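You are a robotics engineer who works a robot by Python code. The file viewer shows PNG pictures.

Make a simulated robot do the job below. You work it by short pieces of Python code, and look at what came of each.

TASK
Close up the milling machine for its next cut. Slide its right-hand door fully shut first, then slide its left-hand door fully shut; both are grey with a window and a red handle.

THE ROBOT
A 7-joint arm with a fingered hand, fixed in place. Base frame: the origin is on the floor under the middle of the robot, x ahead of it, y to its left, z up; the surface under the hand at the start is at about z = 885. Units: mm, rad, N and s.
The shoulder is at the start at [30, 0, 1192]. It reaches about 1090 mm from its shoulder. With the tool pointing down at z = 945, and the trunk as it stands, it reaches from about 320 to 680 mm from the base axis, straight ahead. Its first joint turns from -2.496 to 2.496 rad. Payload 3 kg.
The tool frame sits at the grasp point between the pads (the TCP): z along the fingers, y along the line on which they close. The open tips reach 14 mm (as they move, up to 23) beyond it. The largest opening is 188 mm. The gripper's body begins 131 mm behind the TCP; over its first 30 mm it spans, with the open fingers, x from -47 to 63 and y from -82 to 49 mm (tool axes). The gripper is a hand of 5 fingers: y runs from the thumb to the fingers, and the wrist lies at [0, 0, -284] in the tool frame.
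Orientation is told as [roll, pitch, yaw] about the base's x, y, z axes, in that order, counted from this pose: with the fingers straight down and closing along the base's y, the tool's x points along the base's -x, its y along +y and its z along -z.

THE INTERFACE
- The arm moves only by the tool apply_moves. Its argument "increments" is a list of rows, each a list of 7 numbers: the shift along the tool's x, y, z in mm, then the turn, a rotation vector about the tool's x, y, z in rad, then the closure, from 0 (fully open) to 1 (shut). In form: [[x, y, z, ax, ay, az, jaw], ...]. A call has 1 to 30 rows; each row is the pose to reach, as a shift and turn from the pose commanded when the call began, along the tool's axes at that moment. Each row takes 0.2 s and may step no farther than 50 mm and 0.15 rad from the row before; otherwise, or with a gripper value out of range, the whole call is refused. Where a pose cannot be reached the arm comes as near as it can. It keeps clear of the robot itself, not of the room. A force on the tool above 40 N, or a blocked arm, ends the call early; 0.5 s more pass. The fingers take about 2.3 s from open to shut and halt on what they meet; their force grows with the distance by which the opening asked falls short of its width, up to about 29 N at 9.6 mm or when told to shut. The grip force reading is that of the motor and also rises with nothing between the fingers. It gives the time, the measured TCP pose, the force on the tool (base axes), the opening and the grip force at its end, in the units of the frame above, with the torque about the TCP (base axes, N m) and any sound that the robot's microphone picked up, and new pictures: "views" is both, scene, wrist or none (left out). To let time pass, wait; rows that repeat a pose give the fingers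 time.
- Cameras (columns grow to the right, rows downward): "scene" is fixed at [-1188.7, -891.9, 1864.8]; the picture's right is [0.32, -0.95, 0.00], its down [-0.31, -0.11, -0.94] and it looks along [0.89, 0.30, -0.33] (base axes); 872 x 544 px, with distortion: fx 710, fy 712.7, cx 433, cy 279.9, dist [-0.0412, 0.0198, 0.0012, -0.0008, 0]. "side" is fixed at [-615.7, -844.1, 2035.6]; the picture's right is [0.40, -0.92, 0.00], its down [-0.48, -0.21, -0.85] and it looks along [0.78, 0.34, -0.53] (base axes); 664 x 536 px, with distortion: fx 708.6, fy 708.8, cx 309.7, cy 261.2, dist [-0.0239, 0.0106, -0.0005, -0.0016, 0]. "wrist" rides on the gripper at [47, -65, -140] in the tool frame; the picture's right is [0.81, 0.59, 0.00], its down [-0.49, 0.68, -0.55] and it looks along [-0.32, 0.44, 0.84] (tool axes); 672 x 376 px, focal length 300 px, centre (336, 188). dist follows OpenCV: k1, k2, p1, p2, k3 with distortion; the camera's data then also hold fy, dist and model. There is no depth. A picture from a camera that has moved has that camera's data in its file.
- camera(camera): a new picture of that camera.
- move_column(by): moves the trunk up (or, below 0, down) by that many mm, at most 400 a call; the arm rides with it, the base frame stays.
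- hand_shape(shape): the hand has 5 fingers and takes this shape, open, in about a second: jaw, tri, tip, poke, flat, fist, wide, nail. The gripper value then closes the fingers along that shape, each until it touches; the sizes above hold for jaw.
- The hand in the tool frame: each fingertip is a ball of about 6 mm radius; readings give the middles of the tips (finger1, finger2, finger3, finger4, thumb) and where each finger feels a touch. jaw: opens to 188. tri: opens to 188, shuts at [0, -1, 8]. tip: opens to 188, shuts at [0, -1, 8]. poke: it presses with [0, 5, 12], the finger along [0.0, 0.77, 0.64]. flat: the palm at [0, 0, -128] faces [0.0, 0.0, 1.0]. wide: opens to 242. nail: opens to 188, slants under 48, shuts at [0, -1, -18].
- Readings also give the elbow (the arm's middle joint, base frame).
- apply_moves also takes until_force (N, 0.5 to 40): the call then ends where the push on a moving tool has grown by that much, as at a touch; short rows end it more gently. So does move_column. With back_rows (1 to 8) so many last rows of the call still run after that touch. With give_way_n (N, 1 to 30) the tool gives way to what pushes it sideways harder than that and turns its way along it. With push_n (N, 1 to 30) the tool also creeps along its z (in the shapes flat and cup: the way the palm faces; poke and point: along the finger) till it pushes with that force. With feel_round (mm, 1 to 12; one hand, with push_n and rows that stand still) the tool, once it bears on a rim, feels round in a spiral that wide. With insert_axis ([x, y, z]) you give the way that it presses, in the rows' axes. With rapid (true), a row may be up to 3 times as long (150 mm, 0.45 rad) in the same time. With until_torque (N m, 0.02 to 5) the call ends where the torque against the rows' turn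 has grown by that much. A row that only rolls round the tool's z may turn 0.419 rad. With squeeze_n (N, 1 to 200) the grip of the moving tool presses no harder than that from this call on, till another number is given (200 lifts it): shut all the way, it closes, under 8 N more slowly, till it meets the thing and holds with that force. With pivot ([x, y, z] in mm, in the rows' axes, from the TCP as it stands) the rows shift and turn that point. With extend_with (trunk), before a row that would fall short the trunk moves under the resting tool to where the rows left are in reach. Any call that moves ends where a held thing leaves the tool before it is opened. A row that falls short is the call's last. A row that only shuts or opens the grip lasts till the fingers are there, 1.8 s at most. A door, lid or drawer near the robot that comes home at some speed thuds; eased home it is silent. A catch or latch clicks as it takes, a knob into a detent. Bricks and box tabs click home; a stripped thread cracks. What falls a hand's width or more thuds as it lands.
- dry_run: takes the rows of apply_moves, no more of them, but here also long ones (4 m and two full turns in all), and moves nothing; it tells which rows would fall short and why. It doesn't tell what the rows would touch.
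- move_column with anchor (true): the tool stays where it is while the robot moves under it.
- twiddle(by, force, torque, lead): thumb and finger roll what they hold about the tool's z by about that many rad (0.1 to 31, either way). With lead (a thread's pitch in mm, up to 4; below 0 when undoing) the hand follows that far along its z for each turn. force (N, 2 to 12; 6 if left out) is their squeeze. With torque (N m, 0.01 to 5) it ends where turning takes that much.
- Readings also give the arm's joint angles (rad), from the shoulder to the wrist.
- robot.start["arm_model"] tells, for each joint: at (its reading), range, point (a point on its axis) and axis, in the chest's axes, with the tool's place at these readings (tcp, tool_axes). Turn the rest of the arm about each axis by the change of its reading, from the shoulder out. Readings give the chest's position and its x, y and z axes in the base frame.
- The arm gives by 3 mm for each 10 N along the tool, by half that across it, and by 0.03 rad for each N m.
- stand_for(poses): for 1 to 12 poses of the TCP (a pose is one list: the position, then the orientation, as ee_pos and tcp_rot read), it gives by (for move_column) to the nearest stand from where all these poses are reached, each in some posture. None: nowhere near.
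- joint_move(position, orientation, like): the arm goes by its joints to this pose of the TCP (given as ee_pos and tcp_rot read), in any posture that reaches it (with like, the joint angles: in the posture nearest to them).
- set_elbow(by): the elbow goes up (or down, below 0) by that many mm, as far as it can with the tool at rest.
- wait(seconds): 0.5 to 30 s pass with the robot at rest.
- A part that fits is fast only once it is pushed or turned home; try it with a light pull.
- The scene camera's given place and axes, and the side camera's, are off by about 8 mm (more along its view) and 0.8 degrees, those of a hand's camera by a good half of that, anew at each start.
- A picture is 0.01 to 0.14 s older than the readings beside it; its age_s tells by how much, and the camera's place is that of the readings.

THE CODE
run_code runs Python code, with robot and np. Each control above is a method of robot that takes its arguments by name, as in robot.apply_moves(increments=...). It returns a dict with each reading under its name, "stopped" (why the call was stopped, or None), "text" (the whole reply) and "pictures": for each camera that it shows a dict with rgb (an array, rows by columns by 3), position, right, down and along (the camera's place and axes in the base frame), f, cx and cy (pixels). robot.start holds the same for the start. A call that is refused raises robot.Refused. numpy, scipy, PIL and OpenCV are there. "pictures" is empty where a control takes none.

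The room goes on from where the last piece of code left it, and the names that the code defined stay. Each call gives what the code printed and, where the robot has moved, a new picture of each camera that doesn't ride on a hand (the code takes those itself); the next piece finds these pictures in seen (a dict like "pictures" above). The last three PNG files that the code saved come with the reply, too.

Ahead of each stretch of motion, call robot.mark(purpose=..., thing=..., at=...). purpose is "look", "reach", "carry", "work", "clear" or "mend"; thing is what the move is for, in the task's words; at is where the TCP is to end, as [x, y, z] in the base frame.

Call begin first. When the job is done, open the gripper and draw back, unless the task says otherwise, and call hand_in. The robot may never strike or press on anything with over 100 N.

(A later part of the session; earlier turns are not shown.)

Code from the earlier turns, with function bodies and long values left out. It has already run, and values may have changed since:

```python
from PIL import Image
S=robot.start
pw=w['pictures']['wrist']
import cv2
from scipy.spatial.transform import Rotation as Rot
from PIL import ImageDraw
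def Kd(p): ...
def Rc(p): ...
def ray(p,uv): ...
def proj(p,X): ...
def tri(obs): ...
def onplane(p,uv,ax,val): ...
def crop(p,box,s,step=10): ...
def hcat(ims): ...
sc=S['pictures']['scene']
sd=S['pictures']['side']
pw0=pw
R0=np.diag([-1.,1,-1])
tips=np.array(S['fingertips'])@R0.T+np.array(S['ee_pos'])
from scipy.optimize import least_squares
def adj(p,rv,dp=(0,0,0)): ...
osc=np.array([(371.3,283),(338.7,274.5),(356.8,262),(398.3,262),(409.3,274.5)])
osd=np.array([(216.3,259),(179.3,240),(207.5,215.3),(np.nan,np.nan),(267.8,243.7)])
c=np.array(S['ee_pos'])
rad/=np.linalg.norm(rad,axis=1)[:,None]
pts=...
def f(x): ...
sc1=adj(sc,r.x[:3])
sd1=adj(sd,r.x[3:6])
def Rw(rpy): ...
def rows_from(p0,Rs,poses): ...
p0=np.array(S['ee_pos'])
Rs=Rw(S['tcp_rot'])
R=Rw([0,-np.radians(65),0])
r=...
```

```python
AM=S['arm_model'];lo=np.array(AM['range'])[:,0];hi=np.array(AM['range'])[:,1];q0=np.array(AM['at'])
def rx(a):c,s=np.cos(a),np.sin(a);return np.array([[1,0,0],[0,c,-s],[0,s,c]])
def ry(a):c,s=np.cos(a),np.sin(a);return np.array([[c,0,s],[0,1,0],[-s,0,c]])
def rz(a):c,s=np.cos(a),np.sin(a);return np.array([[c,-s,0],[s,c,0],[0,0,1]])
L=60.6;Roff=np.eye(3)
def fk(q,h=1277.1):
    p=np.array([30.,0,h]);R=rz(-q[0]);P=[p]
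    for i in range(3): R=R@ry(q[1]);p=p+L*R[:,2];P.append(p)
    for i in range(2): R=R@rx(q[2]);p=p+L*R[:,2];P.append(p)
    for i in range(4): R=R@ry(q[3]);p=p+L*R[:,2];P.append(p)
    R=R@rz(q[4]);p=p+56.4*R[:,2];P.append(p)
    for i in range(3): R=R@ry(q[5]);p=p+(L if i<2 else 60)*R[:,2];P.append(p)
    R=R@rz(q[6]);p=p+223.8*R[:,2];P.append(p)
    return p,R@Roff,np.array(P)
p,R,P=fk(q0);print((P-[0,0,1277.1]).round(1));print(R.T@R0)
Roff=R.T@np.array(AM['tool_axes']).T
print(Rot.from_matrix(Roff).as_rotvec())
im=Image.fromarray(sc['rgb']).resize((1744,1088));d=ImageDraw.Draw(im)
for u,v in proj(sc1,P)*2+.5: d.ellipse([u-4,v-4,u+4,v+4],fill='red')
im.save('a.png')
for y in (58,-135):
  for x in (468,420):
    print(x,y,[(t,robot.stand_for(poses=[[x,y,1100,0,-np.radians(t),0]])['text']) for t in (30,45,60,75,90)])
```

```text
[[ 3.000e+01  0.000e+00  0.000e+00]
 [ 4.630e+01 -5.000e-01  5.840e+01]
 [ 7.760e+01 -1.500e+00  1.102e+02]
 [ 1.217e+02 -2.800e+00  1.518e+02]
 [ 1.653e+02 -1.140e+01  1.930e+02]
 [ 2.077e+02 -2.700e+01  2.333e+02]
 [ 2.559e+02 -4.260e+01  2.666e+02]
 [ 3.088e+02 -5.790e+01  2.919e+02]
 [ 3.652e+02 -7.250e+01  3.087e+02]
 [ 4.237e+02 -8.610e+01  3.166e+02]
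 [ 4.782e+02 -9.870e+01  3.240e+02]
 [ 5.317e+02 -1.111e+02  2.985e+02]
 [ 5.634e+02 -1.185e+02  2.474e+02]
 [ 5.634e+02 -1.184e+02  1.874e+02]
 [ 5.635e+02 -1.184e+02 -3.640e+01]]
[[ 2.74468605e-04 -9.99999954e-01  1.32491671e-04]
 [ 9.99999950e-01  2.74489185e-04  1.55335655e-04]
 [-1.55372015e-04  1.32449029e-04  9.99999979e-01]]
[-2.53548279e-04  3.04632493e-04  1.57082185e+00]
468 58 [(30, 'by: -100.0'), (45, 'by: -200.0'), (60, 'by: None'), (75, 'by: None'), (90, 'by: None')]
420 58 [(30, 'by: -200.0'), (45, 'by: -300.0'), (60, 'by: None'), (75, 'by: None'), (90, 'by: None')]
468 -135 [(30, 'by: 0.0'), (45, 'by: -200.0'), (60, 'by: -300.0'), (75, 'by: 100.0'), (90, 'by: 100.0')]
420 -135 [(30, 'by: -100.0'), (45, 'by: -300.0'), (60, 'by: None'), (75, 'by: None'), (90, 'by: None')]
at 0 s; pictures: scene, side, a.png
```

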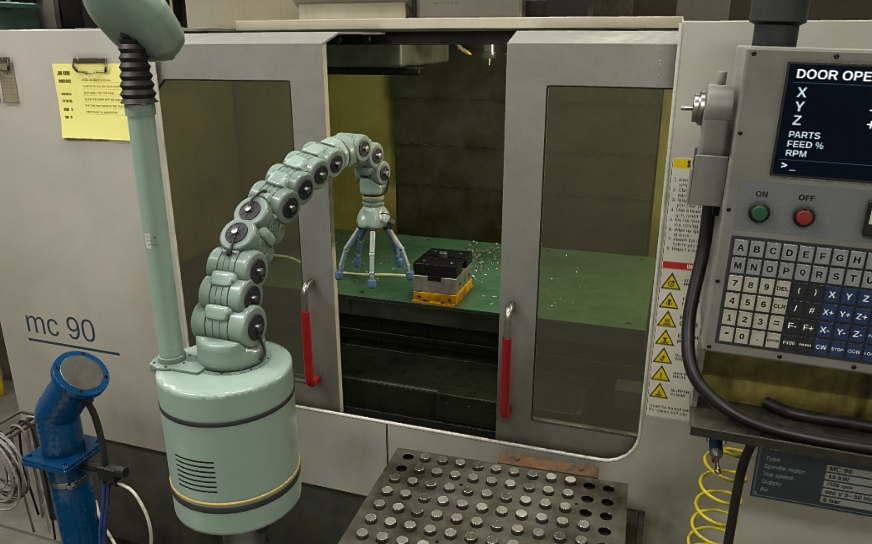

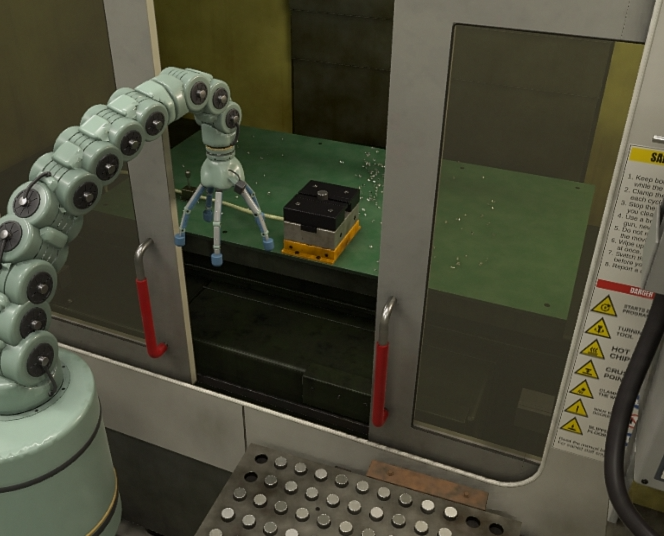

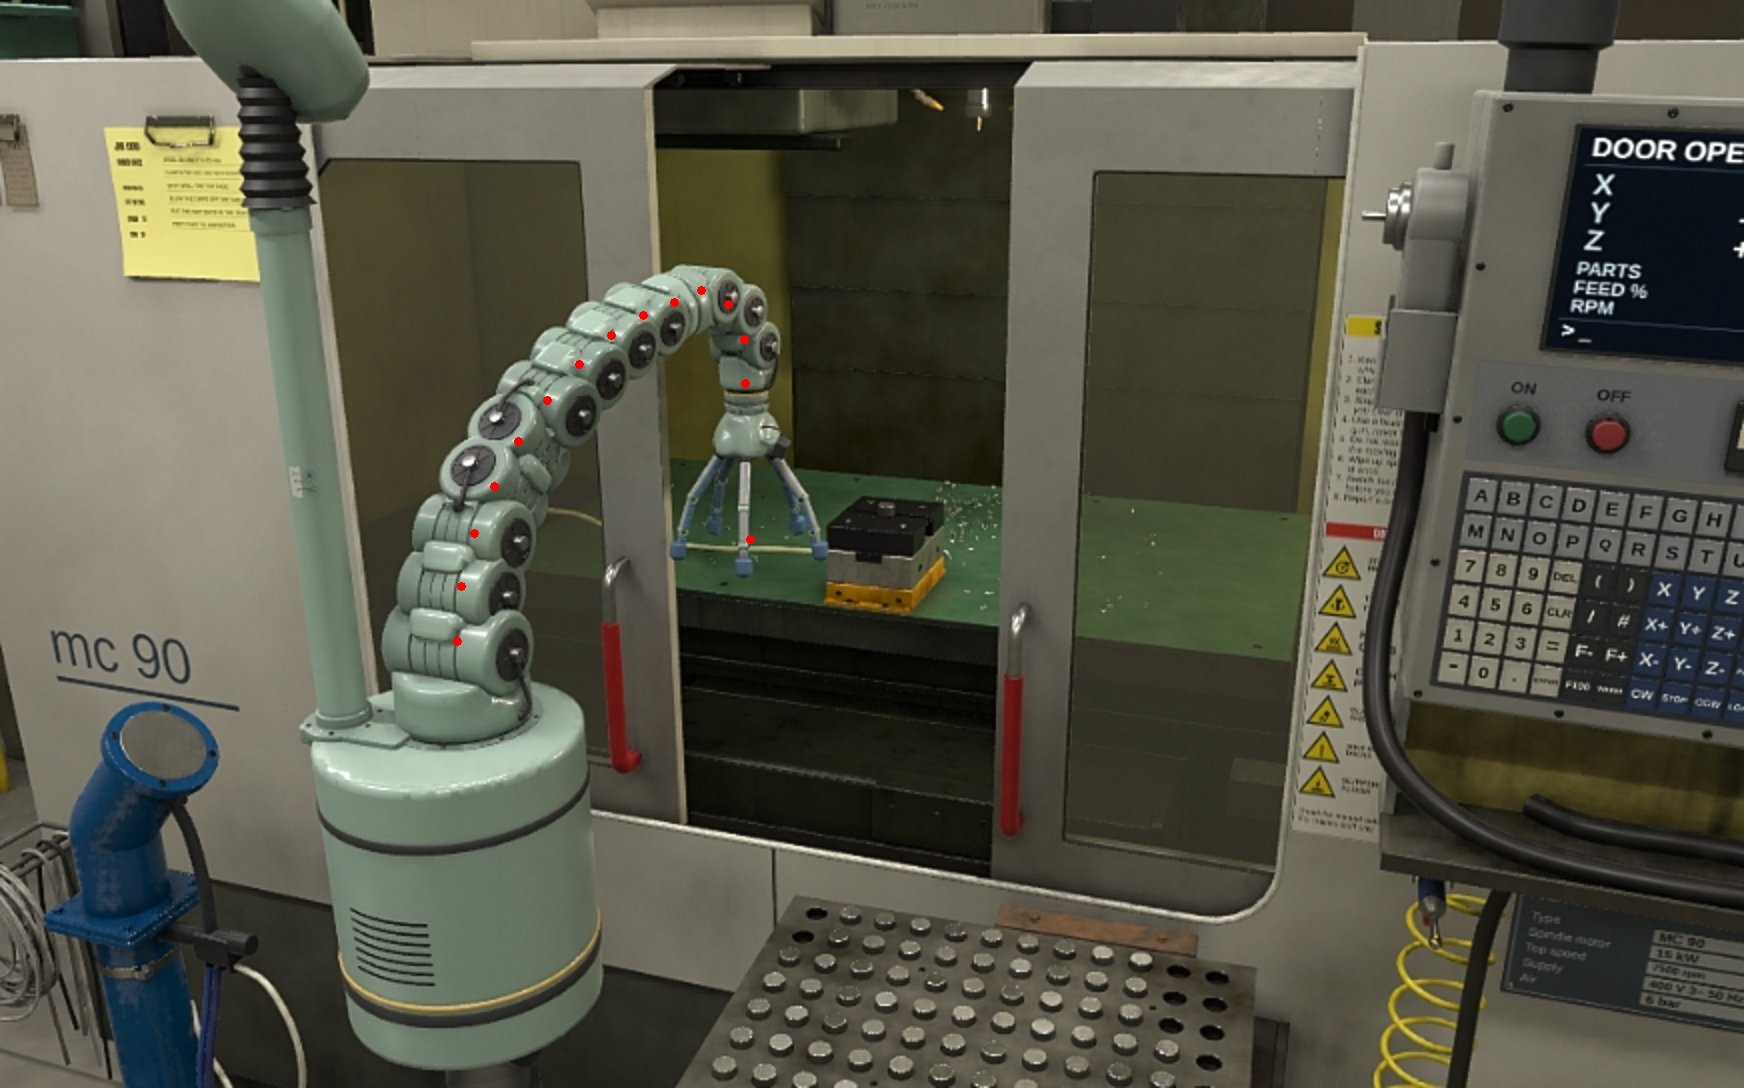

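```python
print('tray',onplane(sc1,(397,448),2,783).round(),onplane(sc1,(340,543),2,783).round(),onplane(sc1,(627,483),2,783).round(),onplane(sd1,(196,535),2,783).round())
print('panel?',[onplane(sc1,uv,0,x).round() for uv in [(692,433),(690,380)] for x in (200,300,400)])
def Rh(tilt,yaw=0,roll=0):
    return rz(np.radians(yaw))@ry(-np.radians(tilt))@R0@rz(np.radians(roll))
mid=(lo+hi)/2;half=(hi-lo)/2
def ik(p,R,h,qi,wm=1.0,wq=0.0,pw_=6):
    def f(q):
        pp,RR,_=fk(q,h)
        return np.concatenate([pp-p,300*Rot.from_matrix(R.T@RR).as_rotvec(),wm*((q-mid)/half)**pw_,wq*(q-qi)])
    r=least_squares(f,np.clip(qi,lo+1e-4,hi-1e-4),bounds=(lo,hi),max_nfev=60)
    return r.x,np.linalg.norm(r.fun[:6])
import time;t=time.time()
np.set_printoptions(suppress=True,linewidth=200,precision=2)
for dh in (-300,-200):
  for tilt in (35,45,55):
    for yaw in (-30,0,30):
      out=[]
      for P in ([466,-525,1100],[466,-205,1100],[466,58,1100],[466,-130,1100]):
        q,e=ik(np.array(P,float),Rh(tilt,yaw,-18),1277+dh,np.array([np.arctan2(-P[1],300),0,0,.55,0,-.1,-1.57]))
        out.append(f"{q.round(2)} e{e:.0f}")
      print(dh,tilt,yaw,*out)
print(time.time()-t)
```

```text
tray [ 402. -240.  783.] [  -6. -263.  783.] [ 436. -862.  783.] [ 135. -255.  783.]
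panel? [array([ 200., -985., 1088.]), array([ 300., -992., 1032.]), array([ 400., -999.,  976.]), array([ 200., -968., 1207.]), array([ 300., -973., 1160.]), array([ 400., -979., 1113.])]
-300 35 -30 [ 0.82  0.24  0.11  0.11  0.11  0.47 -2.37] e0 [ 0.34 -0.03  0.04  0.43 -0.22  0.3  -1.63] e0 [-0.24 -0.02 -0.23  0.4   0.03  0.39 -1.05] e0 [ 0.15 -0.05 -0.03  0.45 -0.2   0.31 -1.43] e0
-300 35 0 [ 1.12  0.38  0.04 -0.08  0.58  0.65 -2.75] e18 [ 0.28 -0.03  0.33  0.39 -0.46  0.36 -2.21] e0 [-0.26 -0.07  0.01  0.47 -0.22  0.3  -1.54] e0 [ 0.13 -0.07  0.31  0.43 -0.58  0.34 -1.92] e0
-300 35 30 [ 1.36  0.42 -0.07 -0.11  0.83  0.68 -3.  ] e84 [-0.    0.02  0.48  0.22 -0.5   0.53 -2.88] e0 [-0.31 -0.08  0.37  0.43 -0.66  0.37 -2.01] e0 [-0.05 -0.04  0.48  0.31 -0.61  0.47 -2.61] e0
-300 45 -30 [ 0.45  0.15  0.37  0.2  -0.31  0.34 -2.39] e0 [ 0.35 -0.08  0.    0.51 -0.25  0.18 -1.55] e0 [-0.38 -0.05 -0.32  0.46 -0.    0.32 -0.91] e0 [ 0.18 -0.1  -0.2   0.52  0.22  0.2  -1.64] e0
-300 45 0 [ 1.38  0.35 -0.07 -0.01  0.82  0.57 -2.84] e0 [ 0.42 -0.06  0.42  0.46 -0.61  0.27 -2.19] e0 [-0.25 -0.12 -0.07  0.54 -0.09  0.19 -1.57] e0 [ 0.32 -0.1   0.36  0.51 -0.68  0.24 -1.9 ] e0
-300 45 30 [ 1.23  0.41  0.05 -0.07 -2.23 -0.67 -0.05] e70 [ 0.14 -0.01  0.54  0.27 -0.45  0.47 -2.96] e0 [-0.04 -0.11  0.41  0.51 -0.62  0.27 -2.1 ] e0 [ 0.22 -0.04  0.52  0.37 -0.47  0.4  -2.75] e0
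-300 55 -30 [ 0.52  0.1   0.44  0.3  -0.42  0.21 -2.39] e0 [ 0.34 -0.11 -0.06  0.59 -0.28  0.06 -1.43] e0 [-0.59 -0.05 -0.37  0.52 -0.16  0.27 -0.63] e0 [ 0.   -0.12 -0.28  0.6   0.24  0.1  -1.53] e0
-300 55 0 [ 0.64  0.45  0.45 -0.15  0.91  0.67 -2.87] e0 [ 0.68 -0.07  0.47  0.53 -0.54  0.18 -2.35] e0 [-0.35 -0.15 -0.11  0.62 -0.35  0.08 -1.23] e0 [ 0.59 -0.12  0.41  0.59 -0.7   0.14 -1.98] e0
-300 55 30 [ 1.29  0.43  0.06 -0.06 -2.06 -0.66 -0.06] e63 [ 0.24 -0.03  0.63  0.31 -0.46  0.43 -3.  ] e8 [ 0.27 -0.11  0.47  0.58 -0.52  0.17 -2.32] e0 [ 0.46 -0.03  0.56  0.43 -0.31  0.34 -2.96] e0
-200 35 -30 [ 0.51  0.21  0.34  0.2  -0.24  0.34 -2.4 ] e0 [ 0.38 -0.02  0.01  0.53 -0.22  0.16 -1.58] e0 [-0.32 -0.01 -0.34  0.5   0.27  0.27 -1.08] e0 [ 0.19 -0.04 -0.15  0.55  0.17  0.17 -1.62] e0
-200 35 0 [ 1.33  0.34 -0.1   0.06  0.65  0.52 -2.94] e0 [ 0.43 -0.01  0.41  0.49 -0.71  0.25 -2.11] e0 [-0.23 -0.06 -0.02  0.57 -0.21  0.16 -1.49] e0 [ 0.36 -0.04  0.29  0.54 -0.6   0.2  -1.92] e0
-200 35 30 [ 1.16  0.44  0.04 -0.08 -2.45 -0.67 -0.13] e48 [ 0.24  0.04  0.53  0.34 -0.53  0.41 -2.93] e0 [-0.04 -0.05  0.4   0.54 -0.76  0.24 -1.99] e0 [ 0.27  0.    0.5   0.43 -0.58  0.34 -2.7 ] e0
-200 45 -30 [ 0.54  0.15  0.42  0.29 -0.4   0.22 -2.39] e0 [ 0.36 -0.05 -0.04  0.6  -0.4   0.04 -1.32] e0 [-0.54 -0.01 -0.38  0.55  0.07  0.2  -0.76] e0 [ 0.04 -0.07 -0.15  0.62 -0.37  0.06 -1.02] e0
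-200 45 0 [ 0.52  0.51  0.51 -0.17  0.86  0.68 -2.93] e0 [ 0.66 -0.02  0.44  0.56 -0.74  0.15 -2.18] e0 [-0.3  -0.09 -0.07  0.64 -0.64  0.05 -0.97] e0 [ 0.57 -0.06  0.33  0.61 -0.78  0.09 -1.87] e0
-200 45 30 [ 1.22  0.46  0.05 -0.07 -2.27 -0.66 -0.15] e44 [ 0.34  0.02  0.63  0.37 -0.57  0.38 -3.  ] e4 [ 0.24 -0.06  0.42  0.61 -0.73  0.13 -2.13] e0 [ 0.49  0.01  0.55  0.48 -0.48  0.29 -2.9 ] e0
-200 55 -30 [ 0.64  0.13  0.48  0.37 -0.45  0.11 -2.46] e0 [ 0.32 -0.06 -0.02  0.65  0.71 -0.07 -2.44] e15 [-0.76  0.01 -0.4   0.6  -0.31  0.17 -0.23] e0 [-0.07 -0.07 -0.03  0.65 -1.64  0.15  0.19] e20
-200 55 0 [ 1.37  0.28 -0.05  0.24 -2.08 -0.41 -0.36] e0 [ 0.92 -0.    0.49  0.62 -0.79  0.06 -2.33] e0 [-0.37 -0.09 -0.01  0.65 -1.56  0.09 -0.07] e34 [ 0.74 -0.05  0.33  0.65  0.25  0.02 -3.  ] e18
-200 55 30 [ 1.28  0.48  0.05 -0.06 -2.1  -0.65 -0.18] e41 [ 0.52  0.02  0.63  0.43 -0.5   0.31 -3.  ] e37 [ 0.45 -0.04  0.4   0.65  0.03  0.07 -3.  ] e15 [ 0.65  0.02  0.63  0.52 -0.49  0.25 -3.  ] e11
21.696489810943604
at 0 s; pictures: none, as the robot has not moved
```

```python
from scipy.spatial.transform import Slerp
def smooth(n,ramp=0.3):
    t=(np.arange(n)+.5)/n
    v=np.minimum(1,np.minimum(t,1-t)/ramp+0.15);s=np.cumsum(v);return s/s[-1]
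def line(pa,Ra,ja,pb,Rb,jb,n,ss=None):
    sl=Slerp([0,1],Rot.from_matrix([Ra,Rb]));ss=smooth(n) if ss is None else ss
    return [(np.array(pa)+(np.array(pb)-np.array(pa))*s,sl(min(1,s)).as_matrix(),ja+(jb-ja)*s) for s in ss]
def sim(poses,q,h,every=1,show=True):
    for i,(p,R,j) in enumerate(poses):
        hh=h[i] if np.ndim(h) else h
        q,e=ik(p,R,hh,q,wm=1.0,wq=1.0)
        if show and (i%every==0 or i==len(poses)-1):
            P=fk(q,hh)[2];print(np.round(p),round(hh),q,round(e,1),'maxx',P[:-1,0].max().round(),'minx',P[:,0].min().round())
    return q
for tilt,yaw in ((48,-28),):
    RR=Rh(tilt,yaw,18);gR=np.array([466,-525,1100.]);pre=gR-140*RR[:,2]
    path1=line(p0,Rs,0,pre,RR,.48,14)
    q=sim(path1,q0,1277,3)
    print(robot.dry_run(increments=rows_from(p0,Rs,path1))['text'])
    q=sim([(pre,RR,0)]*6,q,np.linspace(1277,987,6))
    q=sim(line(pre,RR,0,gR,RR,0,3),q,987)
    e=np.array([466,-205,1100.])
    q=sim(line(gR,RR,0,e,RR,0,5),q,987)
    b=e-100*RR[:,2]
    q=sim(line(e,RR,0,b,RR,0,2),q,987)
    RL=Rh(48,0,18);gL=np.array([466,58,1100.]);preL=gL-100*RL[:,2]
    q=sim(line(b,RR,0,preL,RL,0,5),q,987)
    q=sim(line(preL,RL,0,gL,RL,0,2),q,987)
    eL=np.array([466,-110,1100.])
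    q=sim(line(gL,RL,0,eL,RL,0,3),q,987)
    q=sim(line(eL,RL,0,eL-140*RL[:,2],RL,0,3),q,987)
```

```text
[ 559. -127. 1239.] 1277 [ 0.06  0.26  0.12  0.18 -0.16  0.54 -1.79] 0.0 maxx 554.0 minx 30.0
[ 520. -200. 1229.] 1277 [ 0.23  0.17  0.16  0.32 -0.25  0.39 -1.73] 0.0 maxx 478.0 minx 30.0
[ 469. -297. 1217.] 1277 [ 0.53  0.11  0.22  0.44 -0.35  0.23 -1.7 ] 0.0 maxx 380.0 minx 30.0
[ 417. -395. 1204.] 1277 [ 0.84  0.1   0.32  0.5  -0.46  0.1  -1.78] 0.0 maxx 291.0 minx 30.0
[ 379. -467. 1195.] 1277 [ 1.    0.13  0.44  0.5  -0.54  0.05 -1.89] 0.0 maxx 234.0 minx -1.0
[ 374. -476. 1194.] 1277 [ 1.02  0.13  0.46  0.5  -0.54  0.04 -1.92] 0.0 maxx 227.0 minx -5.0
every row is in reach
fingertips at the last pose, as now bent (base frame): [[321.0, -448.0, 1114.0], [406.0, -385.0, 1165.0], [455.0, -452.0, 1249.0], [400.0, -556.0, 1248.0], [317.0, -553.0, 1165.0]]
[ 374. -476. 1194.] 1277 [ 1.02  0.13  0.46  0.5  -0.53  0.04 -1.93] 0.0 maxx 227.0 minx -5.0
[ 374. -476. 1194.] 1219 [ 0.97  0.09  0.44  0.48 -0.47  0.1  -1.89] 0.0 maxx 227.0 minx -10.0
[ 374. -476. 1194.] 1161 [ 0.91  0.06  0.42  0.44 -0.42  0.16 -1.86] 0.0 maxx 227.0 minx -12.0
[ 374. -476. 1194.] 1103 [ 0.84  0.04  0.39  0.39 -0.36  0.22 -1.83] 0.0 maxx 227.0 minx -9.0
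[ 374. -476. 1194.] 1045 [ 0.76  0.04  0.36  0.34 -0.31  0.29 -1.81] 0.0 maxx 227.0 minx -2.0
[ 374. -476. 1194.] 987 [ 0.68  0.05  0.32  0.27 -0.26  0.37 -1.8 ] 0.0 maxx 227.0 minx 14.0
[ 401. -490. 1166.] 987 [ 0.66  0.07  0.33  0.27 -0.25  0.34 -1.81] 0.0 maxx 254.0 minx 30.0
[ 439. -511. 1127.] 987 [ 0.62  0.11  0.34  0.26 -0.22  0.31 -1.84] 0.0 maxx 292.0 minx 30.0
[ 466. -525. 1100.] 987 [ 0.57  0.14  0.35  0.25 -0.19  0.29 -1.86] 0.0 maxx 319.0 minx 30.0
[ 466. -486. 1100.] 987 [ 0.65  0.11  0.31  0.32 -0.21  0.24 -1.76] 0.0 maxx 319.0 minx 30.0
[ 466. -405. 1100.] 987 [ 0.72  0.04  0.21  0.42 -0.16  0.18 -1.61] 0.0 maxx 319.0 minx 28.0
[ 466. -325. 1100.] 987 [ 0.68 -0.02  0.12  0.49 -0.08  0.14 -1.48] 0.0 maxx 319.0 minx 7.0
[ 466. -244. 1100.] 987 [ 0.53 -0.07  0.01  0.53  0.04  0.13 -1.33] 0.0 maxx 319.0 minx -14.0
[ 466. -205. 1100.] 987 [ 0.41 -0.09 -0.06  0.55  0.11  0.13 -1.25] 0.0 maxx 319.0 minx -24.0
[ 433. -188. 1133.] 987 [ 0.41 -0.13 -0.06  0.54  0.11  0.18 -1.24] 0.0 maxx 286.0 minx -50.0
[ 400. -170. 1167.] 987 [ 0.41 -0.17 -0.07  0.52  0.11  0.24 -1.24] 0.0 maxx 253.0 minx -73.0
[ 399. -142. 1167.] 987 [ 0.34 -0.18 -0.08  0.53  0.12  0.24 -1.24] 0.0 maxx 248.0 minx -84.0
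[ 397.  -85. 1167.] 987 [ 0.18 -0.2  -0.11  0.54  0.17  0.25 -1.24] 0.0 maxx 238.0 minx -103.0
[ 395.  -27. 1167.] 987 [-0.   -0.21 -0.15  0.54  0.22  0.26 -1.23] 0.0 maxx 231.0 minx -117.0
[ 393.   30. 1167.] 987 [-0.19 -0.21 -0.2   0.54  0.28  0.27 -1.21] 0.0 maxx 227.0 minx -123.0
[ 392.   58. 1167.] 987 [-0.27 -0.21 -0.21  0.54  0.31  0.27 -1.21] 0.0 maxx 225.0 minx -122.0
[ 429.   58. 1133.] 987 [-0.27 -0.17 -0.2   0.56  0.31  0.21 -1.22] 0.0 maxx 262.0 minx -94.0
[ 466.   58. 1100.] 987 [-0.25 -0.13 -0.17  0.57  0.31  0.14 -1.23] 0.0 maxx 300.0 minx -66.0
[ 466.    9. 1100.] 987 [-0.03 -0.14 -0.05  0.58  0.2   0.13 -1.38] 0.0 maxx 300.0 minx -69.0
[ 466.  -61. 1100.] 987 [ 0.28 -0.13  0.11  0.57  0.04  0.14 -1.57] 0.0 maxx 300.0 minx -63.0
[ 466. -110. 1100.] 987 [ 0.45 -0.11  0.2   0.56 -0.06  0.16 -1.69] 0.0 maxx 300.0 minx -53.0
[ 436. -110. 1127.] 987 [ 0.5  -0.14  0.21  0.55 -0.07  0.21 -1.7 ] 0.0 maxx 269.0 minx -74.0
[ 392. -110. 1166.] 987 [ 0.56 -0.18  0.24  0.52 -0.09  0.28 -1.7 ] 0.0 maxx 226.0 minx -104.0
[ 362. -110. 1194.] 987 [ 0.58 -0.2   0.26  0.5  -0.1   0.34 -1.7 ] 0.0 maxx 196.0 minx -119.0
at 0 s; pictures: scene, side
```

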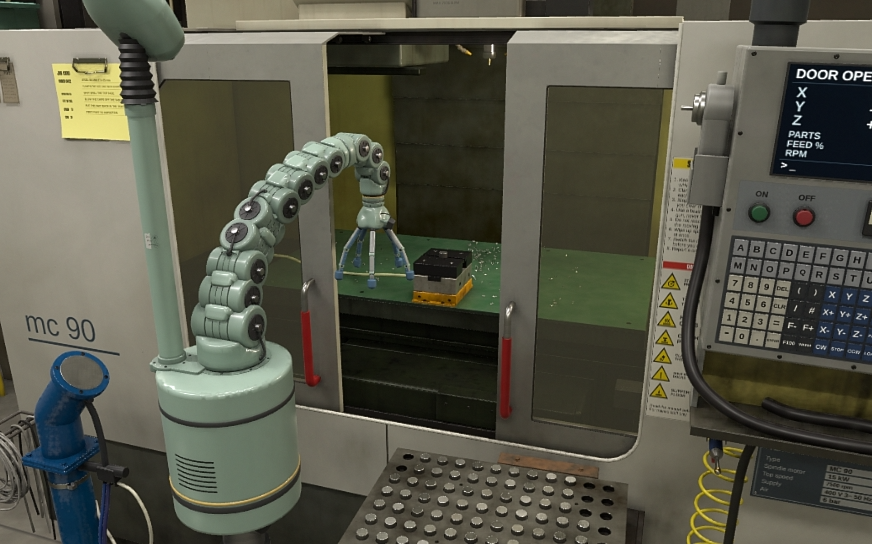

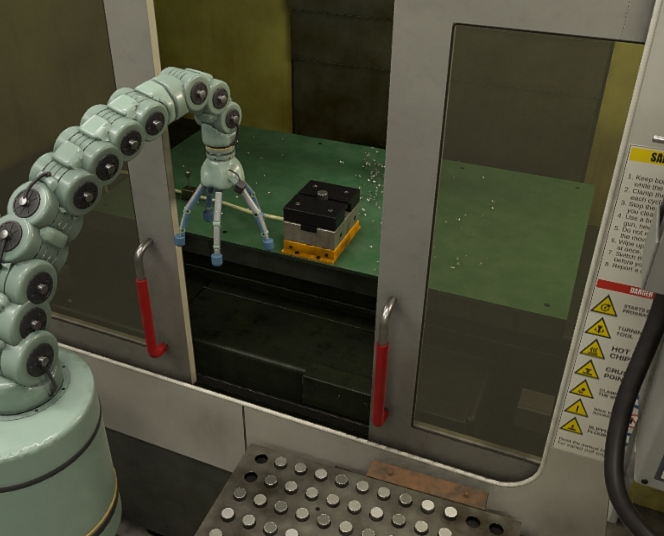

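```python
m0=onplane(sc1,(172,355),1,0);m1=onplane(sc1,(141,110),1,0);print(m0,m1,onplane(sc1,(170,35),1,0))
for dh in (-200,-240,-290):
  for tilt,yaw in ((42,0),(42,-20),(48,0),(48,-20),(48,-28)):
    RL=Rh(tilt,yaw,18);out=[]
    for P in (np.array([466,58,1100.])-95*RL[:,2],np.array([466,-110,1100.]),np.array([466,-110,1100.])-95*RL[:,2]):
        q,e=ik(P,RL,1277+dh,np.array([np.arctan2(-P[1],300),-.1,0,.55,0,.2,-1.3]),wm=1,wq=1)
        PP=fk(q,1277+dh)[2]
        out.append(f"{q[1:6]} e{e:.0f} d{np.linalg.norm(PP[:,:2]-m1[:2],axis=1).min():.0f}")
    print(dh,tilt,yaw,*out)
for tilt,yaw in ((42,0),(42,-20),(48,0),(48,-20),(48,-28)):
    RL=Rh(tilt,yaw,18);e=Rot.from_matrix(RL@R0.T).as_euler('xyz')
    Ps=[np.array([466,y,1100.])-k*RL[:,2] for y in (58,-110) for k in (0,95)]
    print(tilt,yaw,robot.stand_for(poses=[[*map(float,P),*map(float,e)] for P in Ps])['text'])
```

```text
[-161.1     0.   1278.71] [-159.15    0.   1746.37] [ -59.41   -0.   1870.81]
-200 42 0 [-0.17 -0.16  0.59  0.16  0.2 ] e0 d67 [-0.06  0.2   0.6  -0.22  0.1 ] e0 d133 [-0.15  0.25  0.57 -0.21  0.22] e0 d78
-200 42 -20 [-0.11 -0.42  0.53  0.37  0.29] e0 d95 [-0.08 -0.09  0.61  0.13  0.07] e0 d139 [-0.17 -0.12  0.59  0.13  0.19] e0 d84
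-200 48 0 [-0.2  -0.21  0.65  0.05  0.14] e0 d51 [-0.07  0.25  0.64 -0.28  0.03] e0 d123 [-0.16  0.34  0.63 -0.24  0.17] e0 d60
-200 48 -20 [-0.11 -0.49  0.58  0.34  0.26] e0 d86 [-0.09 -0.11  0.65  0.04  0.01] e4 d130 [-0.2  -0.18  0.64  0.14  0.12] e0 d60
-200 48 -28 [-0.08 -0.51  0.53  0.3   0.31] e0 d106 [-0.07 -0.25  0.64  0.32  0.03] e0 d140 [-0.16 -0.35  0.63  0.27  0.17] e0 d73
-240 42 0 [-0.17 -0.14  0.55  0.14  0.26] e0 d66 [-0.08  0.2   0.56 -0.18  0.15] e0 d124 [-0.15  0.23  0.53 -0.19  0.27] e0 d77
-240 42 -20 [-0.12 -0.39  0.49  0.34  0.34] e0 d95 [-0.09 -0.09  0.57  0.12  0.13] e0 d131 [-0.17 -0.11  0.54  0.12  0.25] e0 d86
-240 48 0 [-0.21 -0.21  0.6   0.18  0.19] e0 d41 [-0.09  0.25  0.61 -0.24  0.09] e0 d111 [-0.17  0.32  0.58 -0.24  0.22] e0 d53
-240 48 -20 [-0.13 -0.47  0.53  0.34  0.3 ] e0 d81 [-0.11 -0.11  0.62  0.14  0.06] e0 d118 [-0.2  -0.16  0.6   0.14  0.18] e0 d63
-240 48 -28 [-0.1  -0.49  0.49  0.31  0.35] e0 d102 [-0.09 -0.25  0.61  0.28  0.09] e0 d130 [-0.18 -0.33  0.58  0.28  0.22] e0 d76
-290 42 0 [-0.16 -0.12  0.49  0.12  0.32] e0 d71 [-0.09  0.18  0.51 -0.15  0.22] e0 d120 [-0.14  0.2   0.47 -0.15  0.34] e0 d82
-290 42 -20 [-0.12 -0.35  0.43  0.29  0.4 ] e0 d102 [-0.1  -0.09  0.52  0.11  0.2 ] e0 d128 [-0.16 -0.1   0.48  0.11  0.32] e0 d94
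-290 48 0 [-0.2  -0.17  0.54  0.16  0.26] e0 d41 [-0.11  0.23  0.56 -0.19  0.16] e0 d104 [-0.18  0.27  0.52 -0.21  0.28] e0 d53
-290 48 -20 [-0.14 -0.43  0.47  0.34  0.36] e0 d82 [-0.12 -0.11  0.57  0.12  0.13] e0 d112 [-0.2  -0.13  0.54  0.14  0.25] e0 d71
-290 48 -28 [-0.11 -0.47  0.43  0.31  0.4 ] e0 d105 [-0.11 -0.23  0.56  0.24  0.16] e0 d125 [-0.18 -0.28  0.52  0.26  0.28] e0 d86
42 0 by: -200.0
42 -20 by: -300.0
48 0 by: -300.0
48 -20 by: None
48 -28 by: None
at 0 s; pictures: scene, side
```

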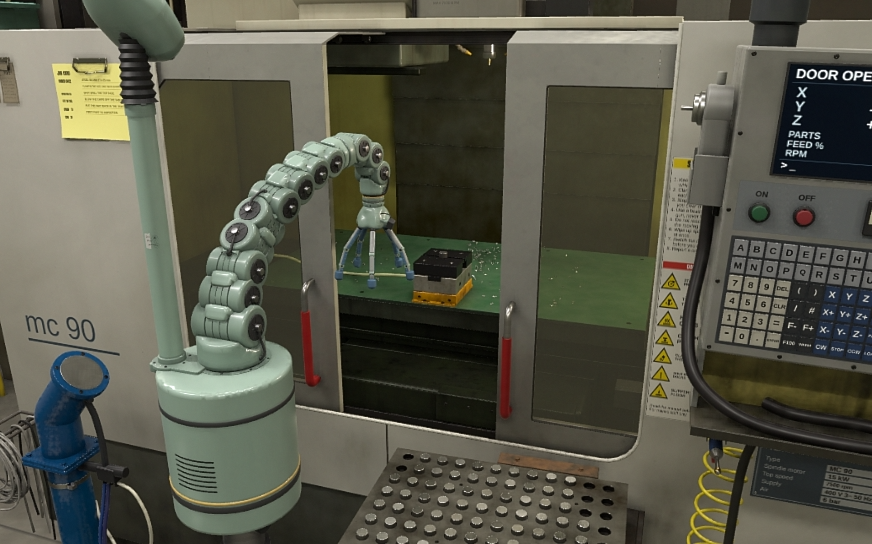

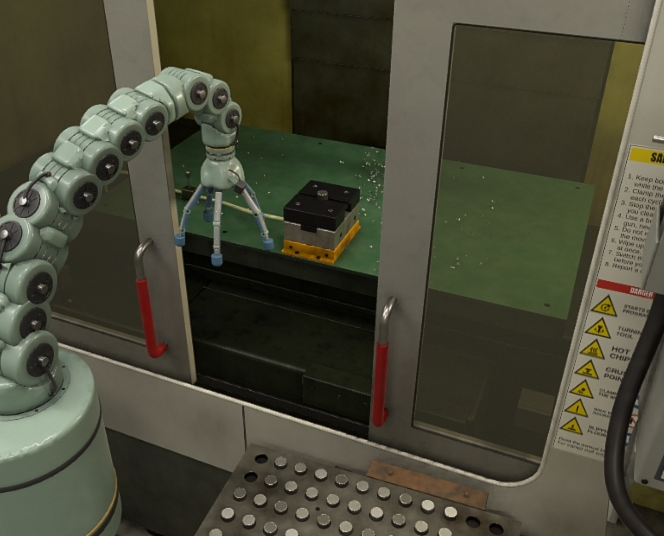

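```python
cmd={'p':p0.copy(),'R':Rs.copy()}
LOG=[]
def show(r):
    print(r['text'])
def go(poses,**kw):
    rows=rows_from(cmd['p'],cmd['R'],poses)
    r=robot.apply_moves(increments=rows,**kw)
    if r['stopped'] is None: cmd['p']=np.array(poses[-1][0],float);cmd['R']=poses[-1][1]
    else: cmd['p']=np.array(r['ee_pos'],float);cmd['R']=Rw(r['tcp_rot'])
    LOG.append(r);show(r);return r
def dry(poses): 
    t=robot.dry_run(increments=rows_from(cmd['p'],cmd['R'],poses))['text'];print(t);return t
RR=Rh(45,-28,18);gR=np.array([466,-525,1100.]);pre=gR-140*RR[:,2]
path1=line(p0,Rs,0,pre,RR,.5,14)
path1=[(p,R,min(.5,.06*(i+1))) for i,(p,R,j) in enumerate(path1)]
t=dry(path1)
if t.startswith('every'):
    robot.mark(purpose='reach',thing='right-hand door handle',at=[float(x) for x in pre])
    r=go(path1,views='wrist')
    pw1=r['pictures']['wrist']
    Image.fromarray(pw1['rgb']).resize((1344,752),Image.LANCZOS).save('w1.png')
```

```text
every row is in reach
fingertips at the last pose, as now bent (base frame): [[322.0, -448.0, 1123.0], [409.0, -387.0, 1171.0], [462.0, -456.0, 1251.0], [407.0, -560.0, 1250.0], [320.0, -555.0, 1171.0]]
clock: 3.4
ee_pos: [378.7, -476.6, 1198.8]
tcp_rot: [0.297, -0.739, -0.918]
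ft_force: [-0.3, 0.0, 0.1]
wrist_torque: [0.02, 0.02, 0.01]
finger_gap: 93.6
grasp_force: 0.0
shape: jaw
fingertips: [[49.0, -16.4, 6.3], [30.8, 43.3, 7.2], [-30.8, 43.4, 7.0], [-50.4, -15.6, 6.3], [-0.1, -52.9, 8.1]]
joint angles: [0.946, 0.129, 0.45, 0.476, -0.606, 0.077, -1.792]
elbow: [42.0, -277.0, 1541.0]
joints allow a turn about the tool's z of: [6.283, -1.571]
trunk travel left (down, up): [-300.0, 190.0]
chest position: [0.1, 0.4, 1277.1]
chest axes: [[1.0, 0.0, 0.0], [0.0, 1.0, 0.0], [0.0, 0.0, 1.0]]
at 3 s; pictures: scene, side, w1.png
```

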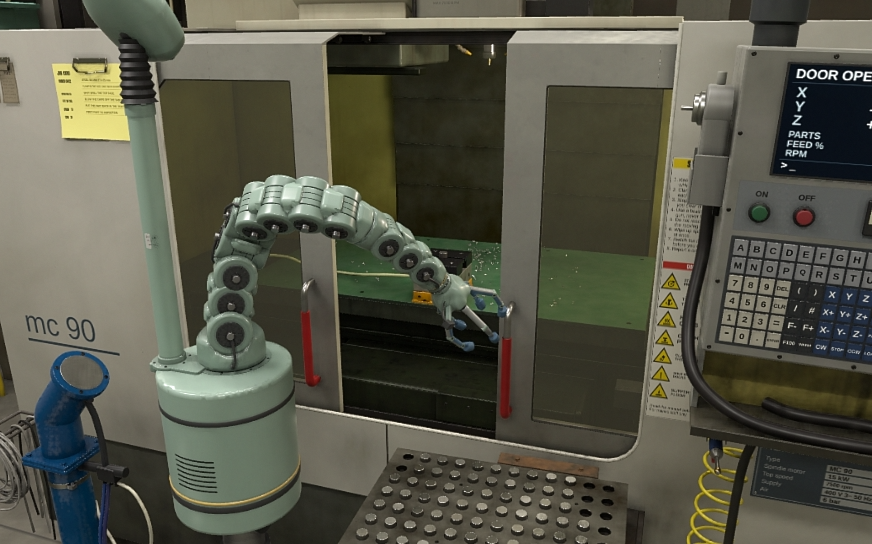

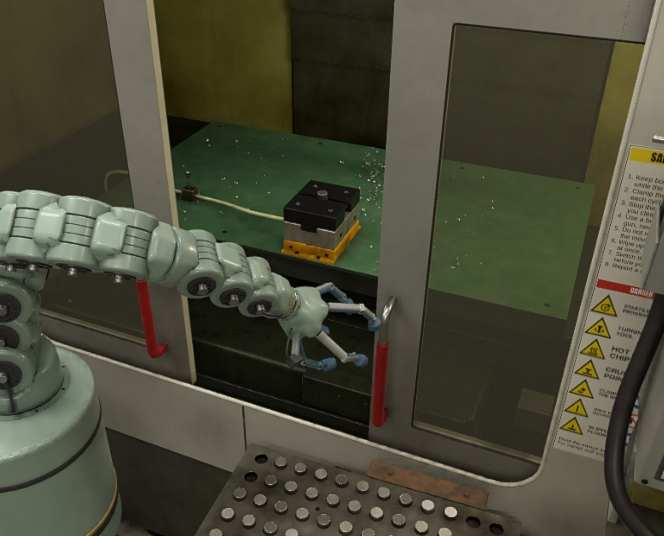

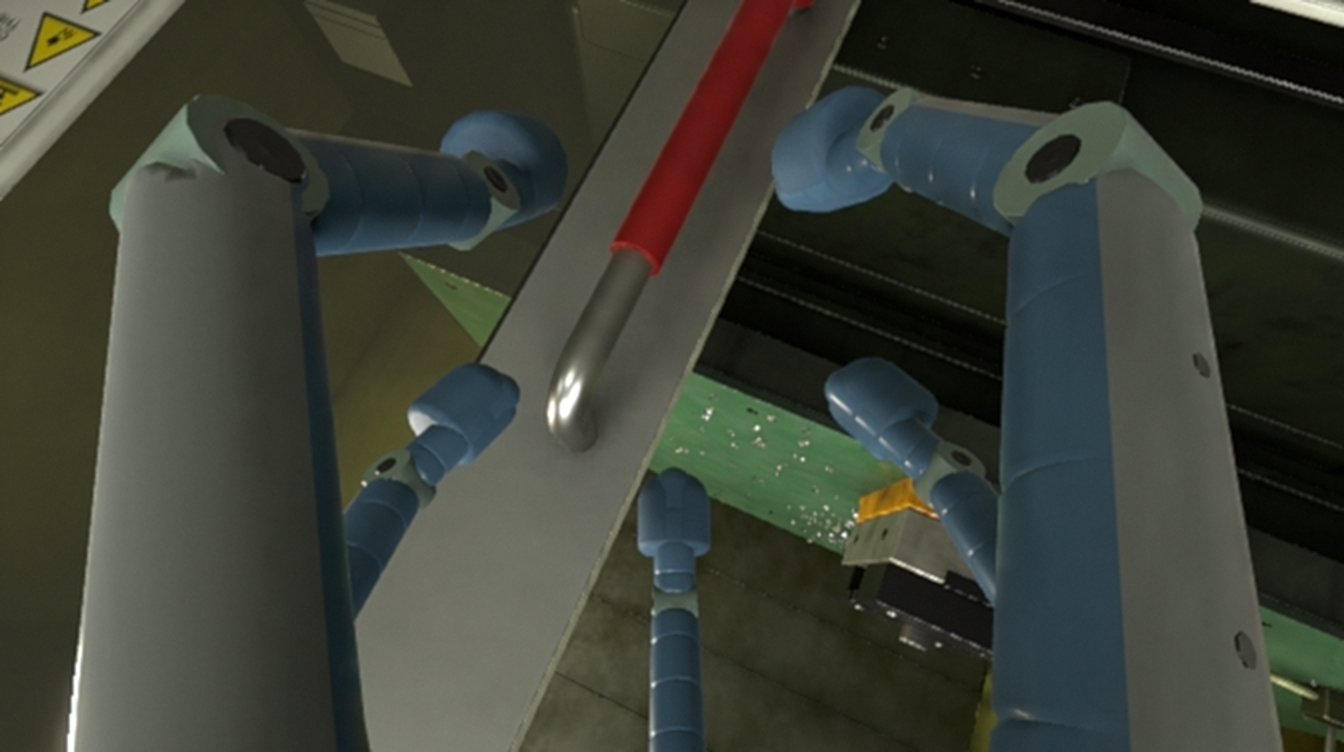

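```python
sc2=dict(sc1,rgb=seen['scene']['rgb']);sd2=dict(sd1,rgb=seen['side']['rgb'])
Rm=Rw(r['tcp_rot']);tips1=np.array(r['fingertips'])@Rm.T+np.array(r['ee_pos'])
print(tips1)
for p in (sc2,sd2,pw1): print(proj(p,tips1).round(1).tolist())
def mk(im,p,box,s,X,col='lime'):
    d=ImageDraw.Draw(im)
    for u,v in (proj(p,X)-box[:2]+.5)*s: d.ellipse([u-2,v-2,u+2,v+2],fill=col)
    return im
b1=(430,280,530,370);b2=(300,275,400,385)
hcat([mk(crop(sc2,b1,7),sc2,b1,7,tips1),mk(crop(sd2,b2,7),sd2,b2,7,tips1)]).save('a.png')
b=(250,0,450,290)
mk(mk(crop(pw1,b,4),pw1,b,4,tips1),pw1,b,4,[[466,-525,z] for z in range(900,1131,23)]+[[518,-525,1204]]+[[518,-491,z] for z in range(900,1300,50)],'cyan').save('b.png')
print(tri([(sc1,pts['R_redtop'][0]),(sd1,pts['R_redtop'][1]),(pw1,(318.5,128))]))
```

```text
[[ 350.14 -462.03 1157.8 ]
 [ 397.07 -428.99 1182.33]
 [ 424.66 -465.02 1223.99]
 [ 395.27 -519.8  1224.92]
 [ 349.95 -518.37 1181.7 ]]
[[470.6, 341.7], [463.2, 323.7], [480.3, 306.1], [498.7, 312.4], [493.1, 335.6]]
[[331.5, 358.6], [325.1, 330.1], [348.0, 309.5], [369.6, 324.6], [359.7, 356.6]]
[[400.2, 87.9], [422.8, 189.6], [338.1, 236.3], [252.0, 191.0], [272.9, 85.6]]
(array([ 465.66, -525.19, 1132.75]), [2.1, 1.9, 4.0])
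at 3 s; pictures: a.png, b.png
```

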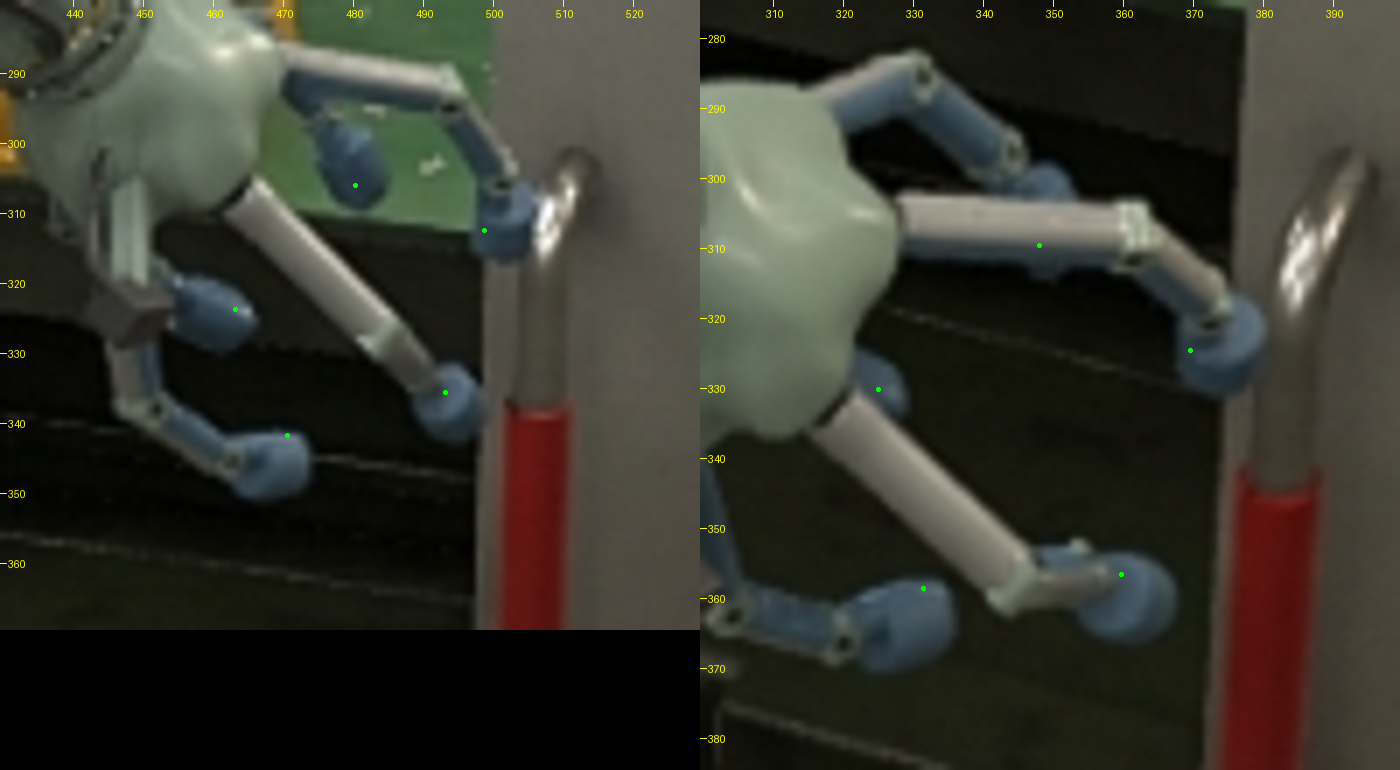

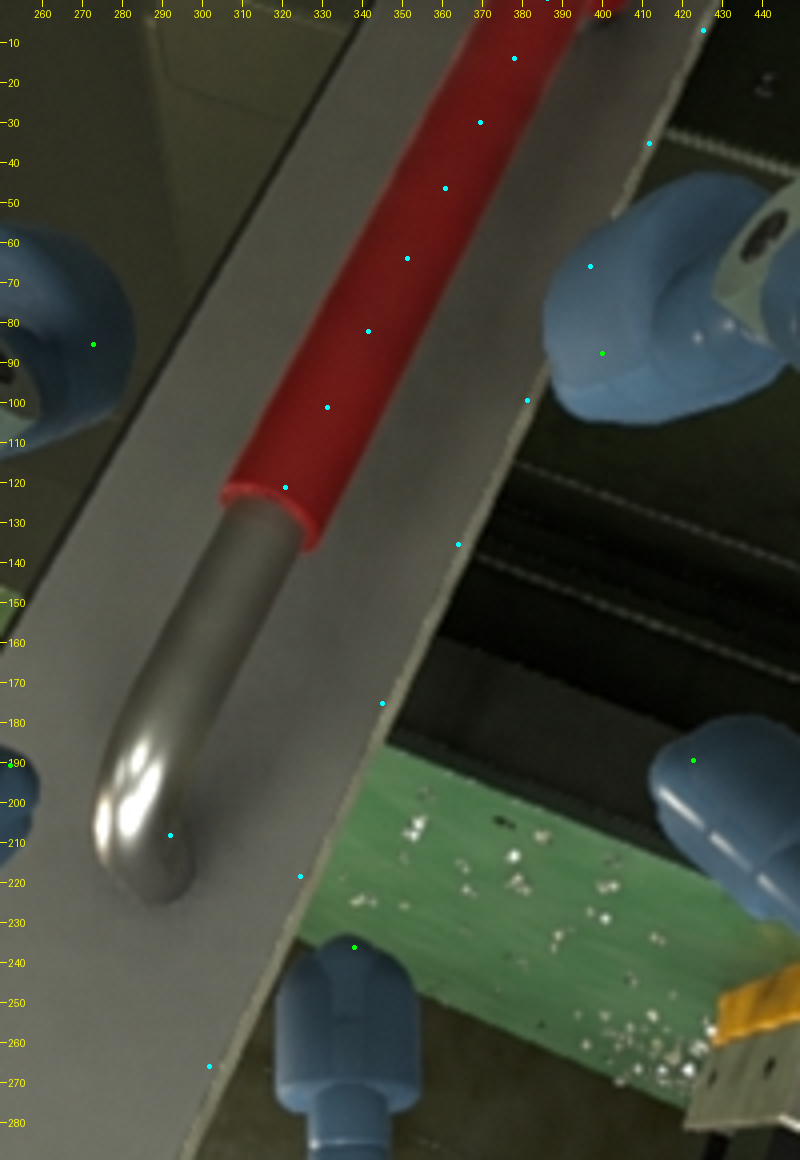

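```python
print('L foot',onplane(pw0,(418.5,133.5),2,897).round(1),'bar',[onplane(pw0,uv,1,58).round(1) for uv in [(463,134),(490,162),(512,185)]],'edge',onplane(pw0,(387,84),2,790).round(1),onplane(pw0,(376,92),2,790).round(1), 'face',onplane(pw0,(500,275),1,-12).round(1))
print('R foot',tri([(sc1,pts['R_topfoot'][0]),(sd1,pts['R_topfoot'][1]),(pw1,(288,215))]))
robot.mark(purpose='reach',thing='right-hand door handle',at=[float(x) for x in pre])
r=robot.move_column(by=-280,anchor=True);show(r)
```

```text
L foot [520.6  63.6 897. ] bar [array([469.1,  58. , 981.8]), array([ 467.6,   58. , 1067.4]), array([ 466.9,   58. , 1118.5])] edge [523.2  -8.  790. ] [548.2  -7.5 790. ] face [ 520.   -12.  1258.4]
R foot (array([ 513.03, -526.21, 1209.28]), [2.8, 1.1, 3.6])
clock: 8.1
ee_pos: [379.3, -477.0, 1200.5]
tcp_rot: [0.298, -0.737, -0.919]
ft_force: [0.0, 0.0, -0.7]
wrist_torque: [-0.01, 0.0, 0.0]
finger_gap: 93.7
grasp_force: 0.0
shape: jaw
fingertips: [[49.0, -16.4, 6.3], [30.8, 43.3, 7.2], [-30.8, 43.4, 7.0], [-50.4, -15.6, 6.3], [-0.1, -52.9, 8.1]]
joint angles: [0.548, 0.056, 0.351, 0.225, -0.374, 0.407, -1.761]
elbow: [58.6, -210.7, 1386.2]
trunk travel left (down, up): [-20.0, 470.0]
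chest position: [-0.8, -0.5, 996.8]
chest axes: [[1.0, 0.0, 0.0001], [0.0, 1.0, 0.0], [-0.0001, 0.0, 1.0]]
at 8 s; pictures: scene, side
```

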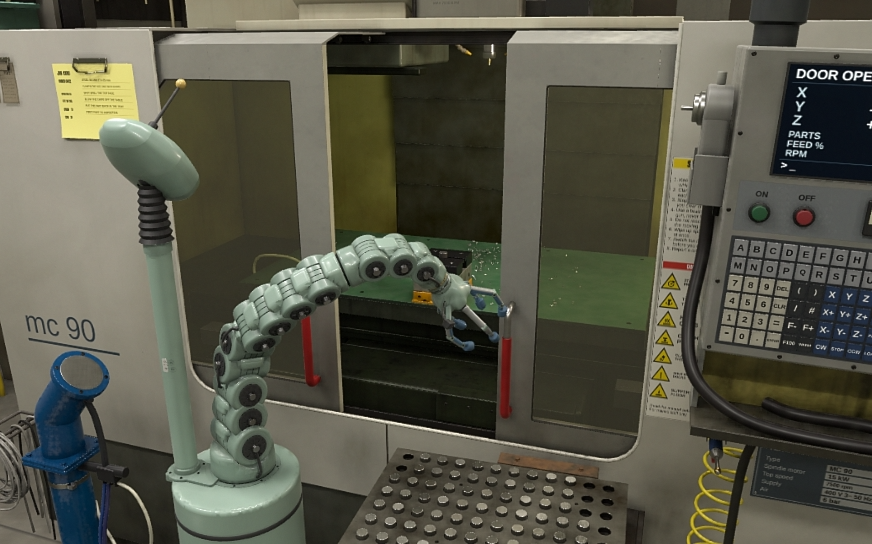

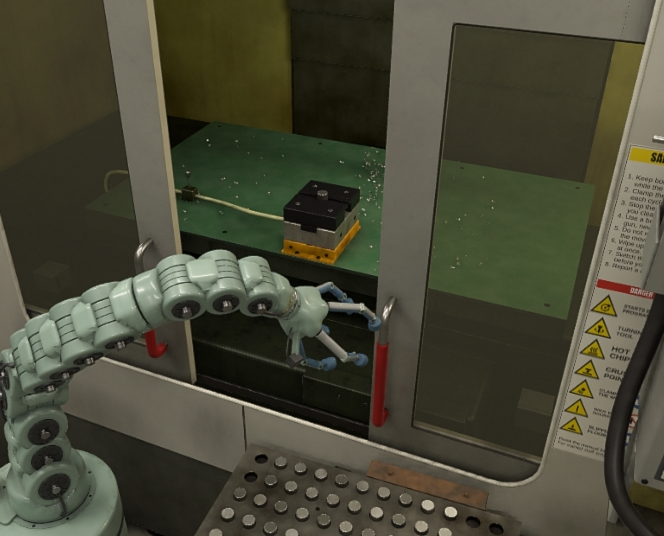

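```python
cmd['p']=np.array(r['ee_pos']);cmd['R']=Rw(r['tcp_rot'])
hd=np.array([np.cos(np.radians(-28)),np.sin(np.radians(-28)),0])
gR=np.array([466.5,-525.5,1095.])-3*hd
eR=gR+[0,322,0]
for tl,yl,tb in ((42,-10,34),(42,0,34),(45,-15,36)):
    RL=Rh(tl,yl,18);gL=np.array([464,58,1095.]);eL=gL+[0,-165,0]
    seq=[(gR,RR,.5),(gR+[0,110,0],RR,.5),(gR+[0,220,0],RR,.5),(eR,RR,.5),(np.array([395,-168,1120.]),Rh(38,-24,18),.5),(np.array([388,-60,1120.]),Rh(tb,-18,18),.5),(np.array([390,62,1120.]),Rh(tb,yl,18),.5),(gL,RL,.5),(gL+[0,-80,0],RL,.5),(eL,RL,.5),(eL+[-85,0,40],Rh(tb-3,yl,18),.5)]
    dry(seq)
```

```text
every row is in reach
fingertips at the last pose, as now bent (base frame): [[338.0, -100.0, 1101.0], [377.0, -56.0, 1119.0], [424.0, -83.0, 1150.0], [413.0, -144.0, 1150.0], [360.0, -155.0, 1119.0]]
every row is in reach
fingertips at the last pose, as now bent (base frame): [[337.0, -107.0, 1101.0], [368.0, -57.0, 1119.0], [419.0, -76.0, 1150.0], [419.0, -138.0, 1150.0], [368.0, -158.0, 1119.0]]
every row is in reach
fingertips at the last pose, as now bent (base frame): [[340.0, -97.0, 1099.0], [382.0, -56.0, 1119.0], [425.0, -87.0, 1151.0], [409.0, -147.0, 1151.0], [356.0, -153.0, 1119.0]]
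at 8 s; pictures: scene, side
```

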